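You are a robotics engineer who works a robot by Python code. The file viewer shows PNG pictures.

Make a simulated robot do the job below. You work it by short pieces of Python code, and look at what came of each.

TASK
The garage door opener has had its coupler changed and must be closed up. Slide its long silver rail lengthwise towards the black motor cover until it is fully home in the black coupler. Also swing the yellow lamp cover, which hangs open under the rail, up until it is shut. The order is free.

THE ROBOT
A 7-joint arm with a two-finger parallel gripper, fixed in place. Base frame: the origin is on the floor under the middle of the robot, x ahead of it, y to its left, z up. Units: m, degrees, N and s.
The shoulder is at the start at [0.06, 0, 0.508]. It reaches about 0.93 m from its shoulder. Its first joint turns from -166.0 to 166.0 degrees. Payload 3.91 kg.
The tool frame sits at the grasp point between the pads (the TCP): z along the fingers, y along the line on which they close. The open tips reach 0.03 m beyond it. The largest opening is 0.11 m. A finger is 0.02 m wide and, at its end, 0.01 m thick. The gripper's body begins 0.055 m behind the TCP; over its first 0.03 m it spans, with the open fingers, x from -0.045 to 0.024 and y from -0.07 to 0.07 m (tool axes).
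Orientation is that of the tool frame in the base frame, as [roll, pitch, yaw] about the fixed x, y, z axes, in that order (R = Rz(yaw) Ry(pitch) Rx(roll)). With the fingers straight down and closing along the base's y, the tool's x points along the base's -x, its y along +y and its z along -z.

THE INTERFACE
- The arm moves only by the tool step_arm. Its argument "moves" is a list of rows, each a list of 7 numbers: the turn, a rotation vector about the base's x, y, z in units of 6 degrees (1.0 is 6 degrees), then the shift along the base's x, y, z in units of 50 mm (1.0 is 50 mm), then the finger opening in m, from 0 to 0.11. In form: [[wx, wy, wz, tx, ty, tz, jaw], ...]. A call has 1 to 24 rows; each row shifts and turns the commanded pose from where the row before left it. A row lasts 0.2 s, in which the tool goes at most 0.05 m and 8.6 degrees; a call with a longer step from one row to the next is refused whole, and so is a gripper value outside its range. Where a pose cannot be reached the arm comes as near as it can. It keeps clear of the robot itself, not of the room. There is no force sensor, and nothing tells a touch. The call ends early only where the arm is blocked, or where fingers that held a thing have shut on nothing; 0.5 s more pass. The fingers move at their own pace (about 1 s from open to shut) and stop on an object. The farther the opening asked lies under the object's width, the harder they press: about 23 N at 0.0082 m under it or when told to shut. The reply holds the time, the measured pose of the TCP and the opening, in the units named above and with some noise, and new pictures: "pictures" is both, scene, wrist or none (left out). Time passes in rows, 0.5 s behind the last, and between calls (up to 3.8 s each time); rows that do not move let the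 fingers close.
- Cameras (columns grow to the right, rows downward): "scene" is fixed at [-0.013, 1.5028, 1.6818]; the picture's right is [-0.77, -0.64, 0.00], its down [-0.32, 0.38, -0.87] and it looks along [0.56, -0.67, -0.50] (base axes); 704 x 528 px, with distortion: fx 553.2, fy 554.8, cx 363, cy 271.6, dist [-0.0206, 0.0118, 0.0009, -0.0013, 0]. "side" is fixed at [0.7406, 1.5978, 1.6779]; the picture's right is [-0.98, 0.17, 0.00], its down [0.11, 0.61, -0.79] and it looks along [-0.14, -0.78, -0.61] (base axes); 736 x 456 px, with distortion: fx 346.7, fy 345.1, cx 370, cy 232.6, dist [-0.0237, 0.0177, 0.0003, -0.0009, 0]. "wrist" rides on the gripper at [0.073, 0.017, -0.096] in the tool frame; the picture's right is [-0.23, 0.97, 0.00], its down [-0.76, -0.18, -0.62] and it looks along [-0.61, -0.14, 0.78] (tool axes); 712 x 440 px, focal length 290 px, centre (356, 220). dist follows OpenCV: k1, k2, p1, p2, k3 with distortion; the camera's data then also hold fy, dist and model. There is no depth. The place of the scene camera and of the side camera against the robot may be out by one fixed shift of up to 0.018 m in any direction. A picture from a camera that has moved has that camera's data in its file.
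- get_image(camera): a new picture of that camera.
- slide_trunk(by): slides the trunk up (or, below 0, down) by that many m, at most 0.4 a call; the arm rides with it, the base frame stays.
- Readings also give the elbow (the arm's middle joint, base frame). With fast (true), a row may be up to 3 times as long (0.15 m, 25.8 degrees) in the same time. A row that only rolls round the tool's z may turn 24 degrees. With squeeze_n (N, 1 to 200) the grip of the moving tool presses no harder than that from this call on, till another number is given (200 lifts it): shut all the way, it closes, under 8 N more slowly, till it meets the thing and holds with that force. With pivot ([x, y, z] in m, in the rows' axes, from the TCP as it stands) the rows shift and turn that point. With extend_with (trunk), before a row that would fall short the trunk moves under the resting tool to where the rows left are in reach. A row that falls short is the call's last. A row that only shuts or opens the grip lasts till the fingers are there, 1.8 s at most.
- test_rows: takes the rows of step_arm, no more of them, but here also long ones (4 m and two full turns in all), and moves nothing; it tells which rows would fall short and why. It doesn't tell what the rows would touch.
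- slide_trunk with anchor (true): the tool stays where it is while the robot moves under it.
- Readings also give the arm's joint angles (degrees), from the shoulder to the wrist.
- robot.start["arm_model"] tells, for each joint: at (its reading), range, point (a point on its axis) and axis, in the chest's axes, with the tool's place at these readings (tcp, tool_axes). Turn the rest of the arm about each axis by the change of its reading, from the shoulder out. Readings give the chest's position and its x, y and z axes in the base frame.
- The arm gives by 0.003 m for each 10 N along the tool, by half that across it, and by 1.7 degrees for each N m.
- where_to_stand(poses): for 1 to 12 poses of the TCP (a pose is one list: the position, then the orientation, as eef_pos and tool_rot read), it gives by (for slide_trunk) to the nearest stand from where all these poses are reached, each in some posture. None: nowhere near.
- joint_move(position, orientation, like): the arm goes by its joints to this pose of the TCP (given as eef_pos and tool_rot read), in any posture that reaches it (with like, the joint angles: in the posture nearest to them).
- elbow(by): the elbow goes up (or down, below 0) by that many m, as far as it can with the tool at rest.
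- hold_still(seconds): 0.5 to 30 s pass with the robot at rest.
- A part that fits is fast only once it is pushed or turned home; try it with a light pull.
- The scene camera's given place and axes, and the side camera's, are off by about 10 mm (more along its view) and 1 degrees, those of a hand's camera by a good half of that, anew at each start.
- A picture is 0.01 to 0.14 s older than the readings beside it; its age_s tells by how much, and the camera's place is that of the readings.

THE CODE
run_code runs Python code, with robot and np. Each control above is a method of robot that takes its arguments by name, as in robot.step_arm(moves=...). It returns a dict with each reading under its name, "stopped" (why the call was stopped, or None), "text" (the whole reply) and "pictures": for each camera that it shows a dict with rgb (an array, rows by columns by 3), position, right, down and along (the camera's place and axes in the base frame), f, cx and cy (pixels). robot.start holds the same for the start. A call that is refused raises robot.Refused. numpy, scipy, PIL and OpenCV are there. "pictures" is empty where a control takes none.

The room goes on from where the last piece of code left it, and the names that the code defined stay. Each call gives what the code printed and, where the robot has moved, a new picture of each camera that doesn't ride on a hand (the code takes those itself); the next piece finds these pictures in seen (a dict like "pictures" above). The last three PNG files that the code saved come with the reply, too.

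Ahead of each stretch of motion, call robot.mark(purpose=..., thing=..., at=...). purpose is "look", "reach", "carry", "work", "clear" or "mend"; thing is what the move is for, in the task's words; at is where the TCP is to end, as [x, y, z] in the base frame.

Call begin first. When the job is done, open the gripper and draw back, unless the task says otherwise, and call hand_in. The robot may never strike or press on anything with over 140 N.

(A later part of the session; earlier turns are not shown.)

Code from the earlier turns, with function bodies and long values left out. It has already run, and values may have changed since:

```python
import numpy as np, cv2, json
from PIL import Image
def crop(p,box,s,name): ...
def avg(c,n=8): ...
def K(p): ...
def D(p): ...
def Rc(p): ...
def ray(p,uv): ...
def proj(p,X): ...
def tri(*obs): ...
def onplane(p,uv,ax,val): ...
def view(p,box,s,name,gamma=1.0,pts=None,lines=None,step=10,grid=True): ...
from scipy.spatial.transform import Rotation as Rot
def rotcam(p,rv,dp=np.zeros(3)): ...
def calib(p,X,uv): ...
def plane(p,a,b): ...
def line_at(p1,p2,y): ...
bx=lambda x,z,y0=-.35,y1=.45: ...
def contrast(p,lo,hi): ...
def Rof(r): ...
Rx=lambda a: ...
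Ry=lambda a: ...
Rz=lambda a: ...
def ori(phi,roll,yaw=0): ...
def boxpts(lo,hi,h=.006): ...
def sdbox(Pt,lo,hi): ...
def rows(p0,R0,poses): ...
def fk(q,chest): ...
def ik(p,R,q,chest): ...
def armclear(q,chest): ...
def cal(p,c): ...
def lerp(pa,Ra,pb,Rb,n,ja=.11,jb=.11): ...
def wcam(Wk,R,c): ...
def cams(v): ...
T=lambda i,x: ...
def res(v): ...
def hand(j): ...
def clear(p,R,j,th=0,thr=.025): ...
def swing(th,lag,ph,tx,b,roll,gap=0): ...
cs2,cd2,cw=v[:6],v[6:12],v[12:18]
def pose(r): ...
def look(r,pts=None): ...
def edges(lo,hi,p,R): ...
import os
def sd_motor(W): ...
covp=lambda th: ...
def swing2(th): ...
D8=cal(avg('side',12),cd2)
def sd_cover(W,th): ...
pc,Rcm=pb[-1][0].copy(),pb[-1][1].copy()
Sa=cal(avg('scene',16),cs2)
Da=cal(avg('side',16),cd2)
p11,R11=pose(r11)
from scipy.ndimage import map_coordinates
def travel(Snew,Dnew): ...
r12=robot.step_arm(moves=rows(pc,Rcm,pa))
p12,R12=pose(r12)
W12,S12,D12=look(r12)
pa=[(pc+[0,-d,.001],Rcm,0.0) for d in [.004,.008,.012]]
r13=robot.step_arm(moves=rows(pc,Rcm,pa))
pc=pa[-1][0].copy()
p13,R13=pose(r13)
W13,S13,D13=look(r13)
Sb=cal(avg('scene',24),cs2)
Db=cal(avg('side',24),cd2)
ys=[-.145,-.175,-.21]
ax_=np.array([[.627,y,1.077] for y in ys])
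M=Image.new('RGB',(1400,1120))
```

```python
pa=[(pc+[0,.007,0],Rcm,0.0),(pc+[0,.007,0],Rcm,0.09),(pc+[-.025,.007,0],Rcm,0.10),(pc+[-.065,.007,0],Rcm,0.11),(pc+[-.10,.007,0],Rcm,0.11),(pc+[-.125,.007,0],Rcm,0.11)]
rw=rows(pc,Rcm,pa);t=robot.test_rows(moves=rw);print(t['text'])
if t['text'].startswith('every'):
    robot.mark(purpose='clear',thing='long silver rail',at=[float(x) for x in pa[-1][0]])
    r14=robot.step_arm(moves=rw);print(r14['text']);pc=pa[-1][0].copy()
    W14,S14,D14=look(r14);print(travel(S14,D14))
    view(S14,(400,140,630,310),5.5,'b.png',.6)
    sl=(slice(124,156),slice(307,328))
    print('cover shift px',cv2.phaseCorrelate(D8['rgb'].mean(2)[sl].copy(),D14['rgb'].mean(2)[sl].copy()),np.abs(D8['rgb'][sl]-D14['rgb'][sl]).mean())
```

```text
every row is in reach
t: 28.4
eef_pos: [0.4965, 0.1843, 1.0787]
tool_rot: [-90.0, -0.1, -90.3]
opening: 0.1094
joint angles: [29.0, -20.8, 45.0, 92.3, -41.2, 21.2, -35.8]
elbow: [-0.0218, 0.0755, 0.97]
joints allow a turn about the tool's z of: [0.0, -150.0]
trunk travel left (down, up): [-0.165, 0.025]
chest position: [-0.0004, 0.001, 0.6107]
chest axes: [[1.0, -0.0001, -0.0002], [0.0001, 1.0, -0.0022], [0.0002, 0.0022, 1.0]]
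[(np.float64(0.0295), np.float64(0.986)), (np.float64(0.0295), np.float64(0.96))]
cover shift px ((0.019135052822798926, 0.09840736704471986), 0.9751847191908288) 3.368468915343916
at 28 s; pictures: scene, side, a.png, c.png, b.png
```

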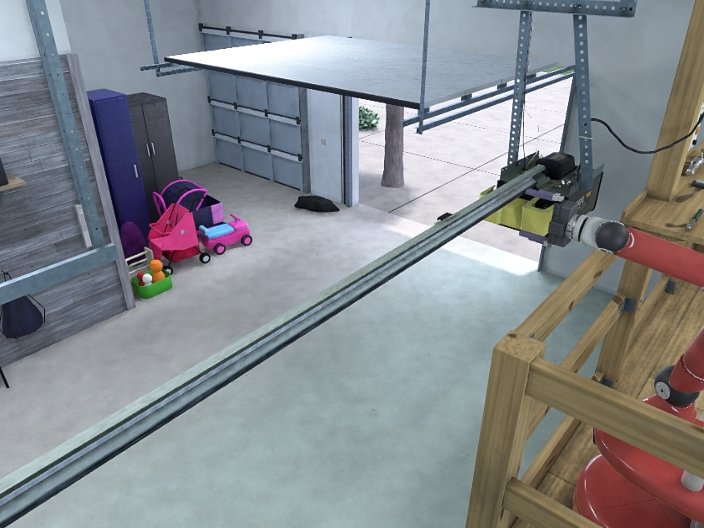

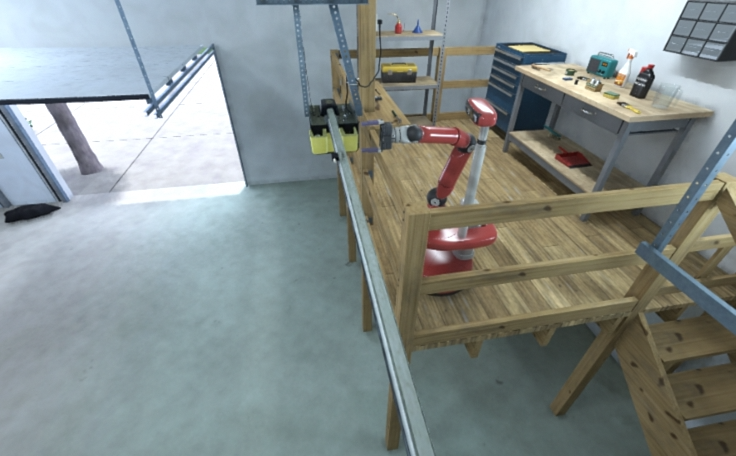

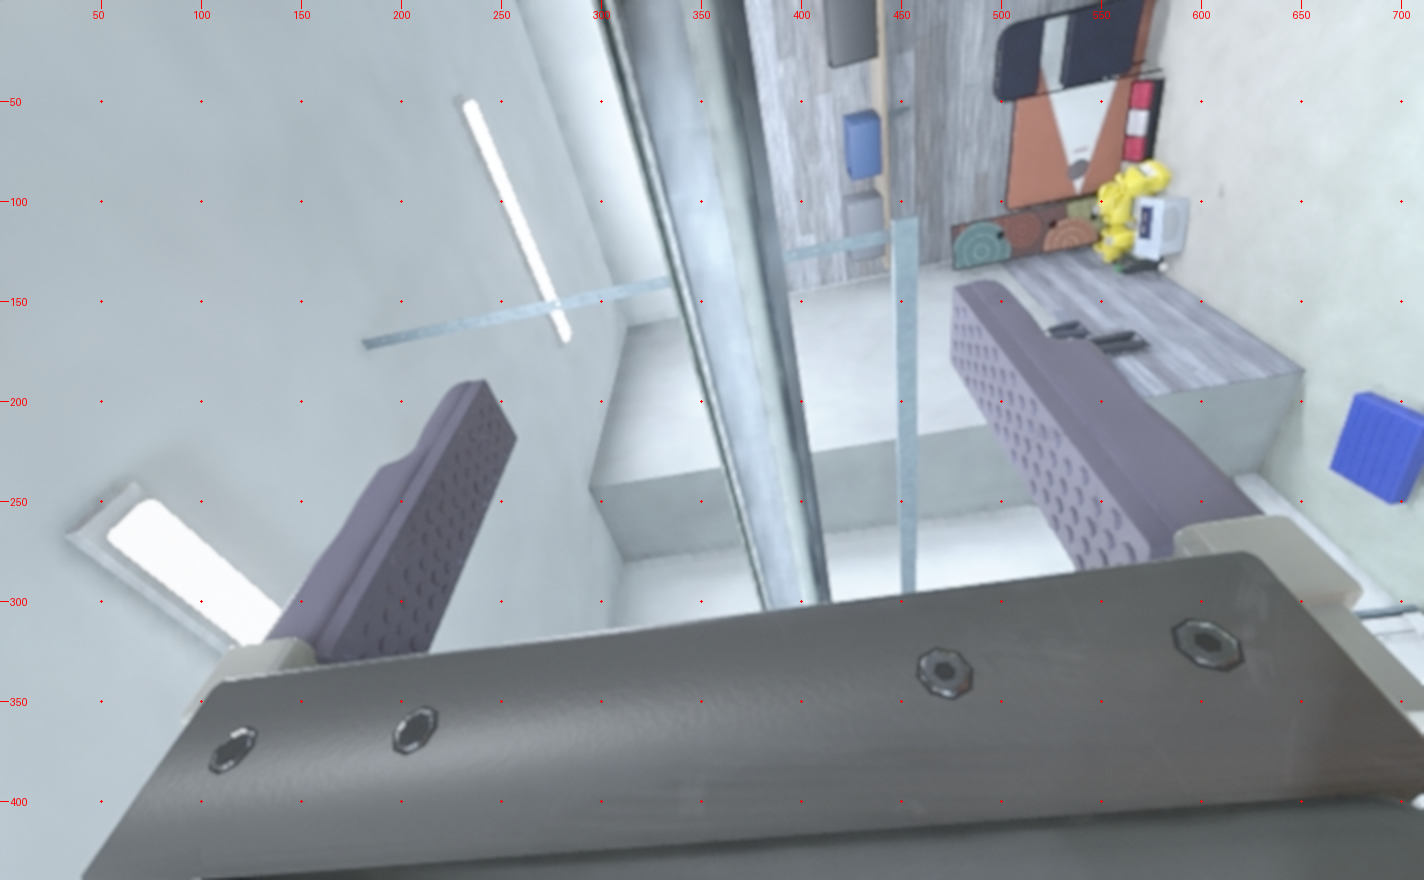

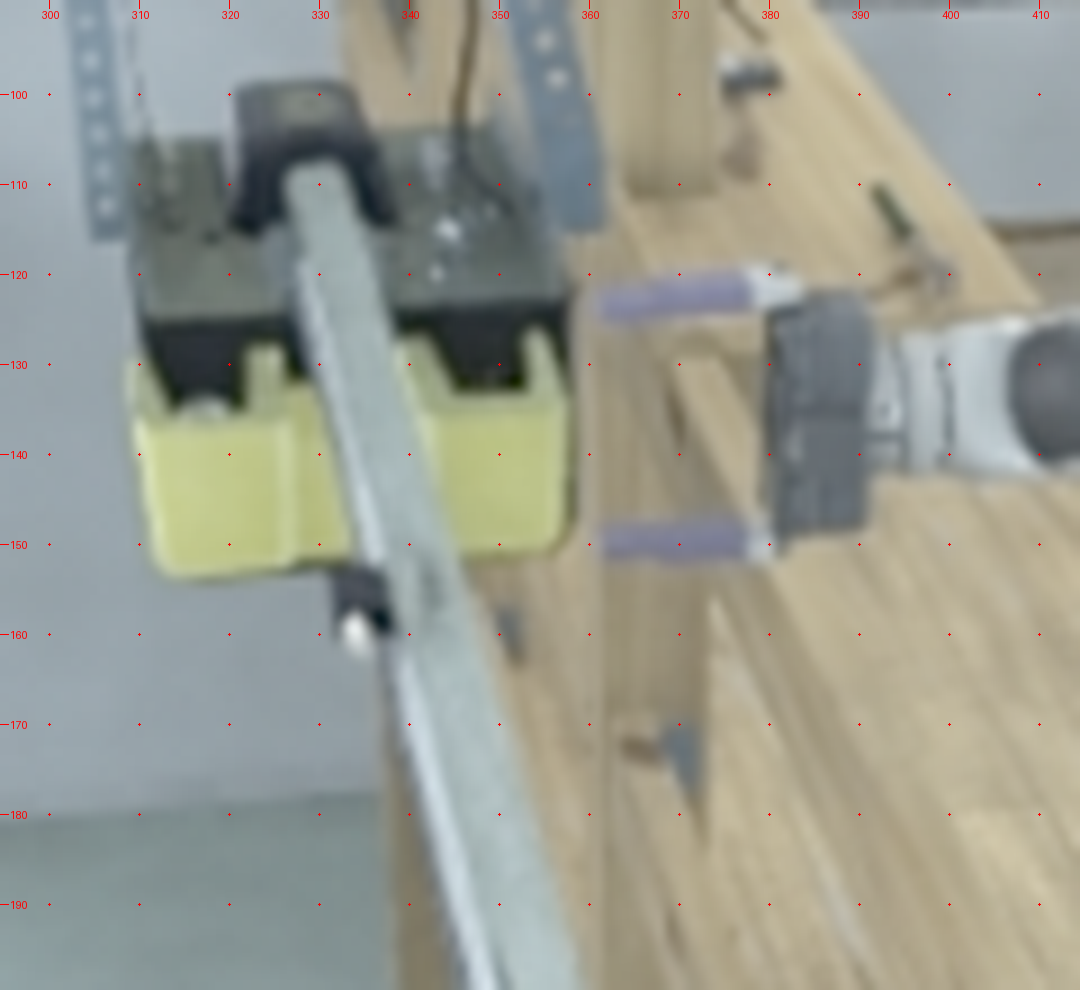

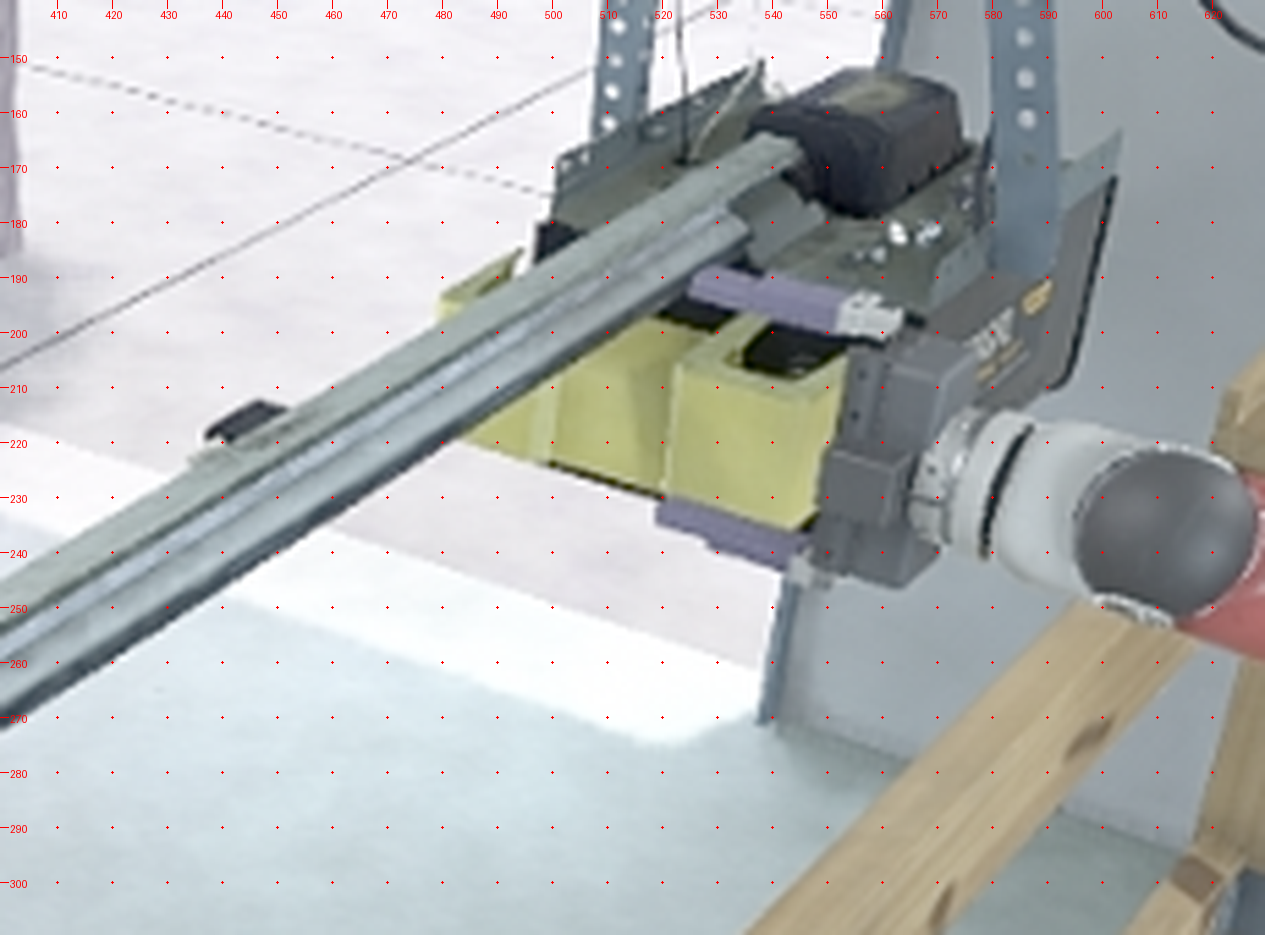

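Request:
hand_in()

```text
Handed in.
```

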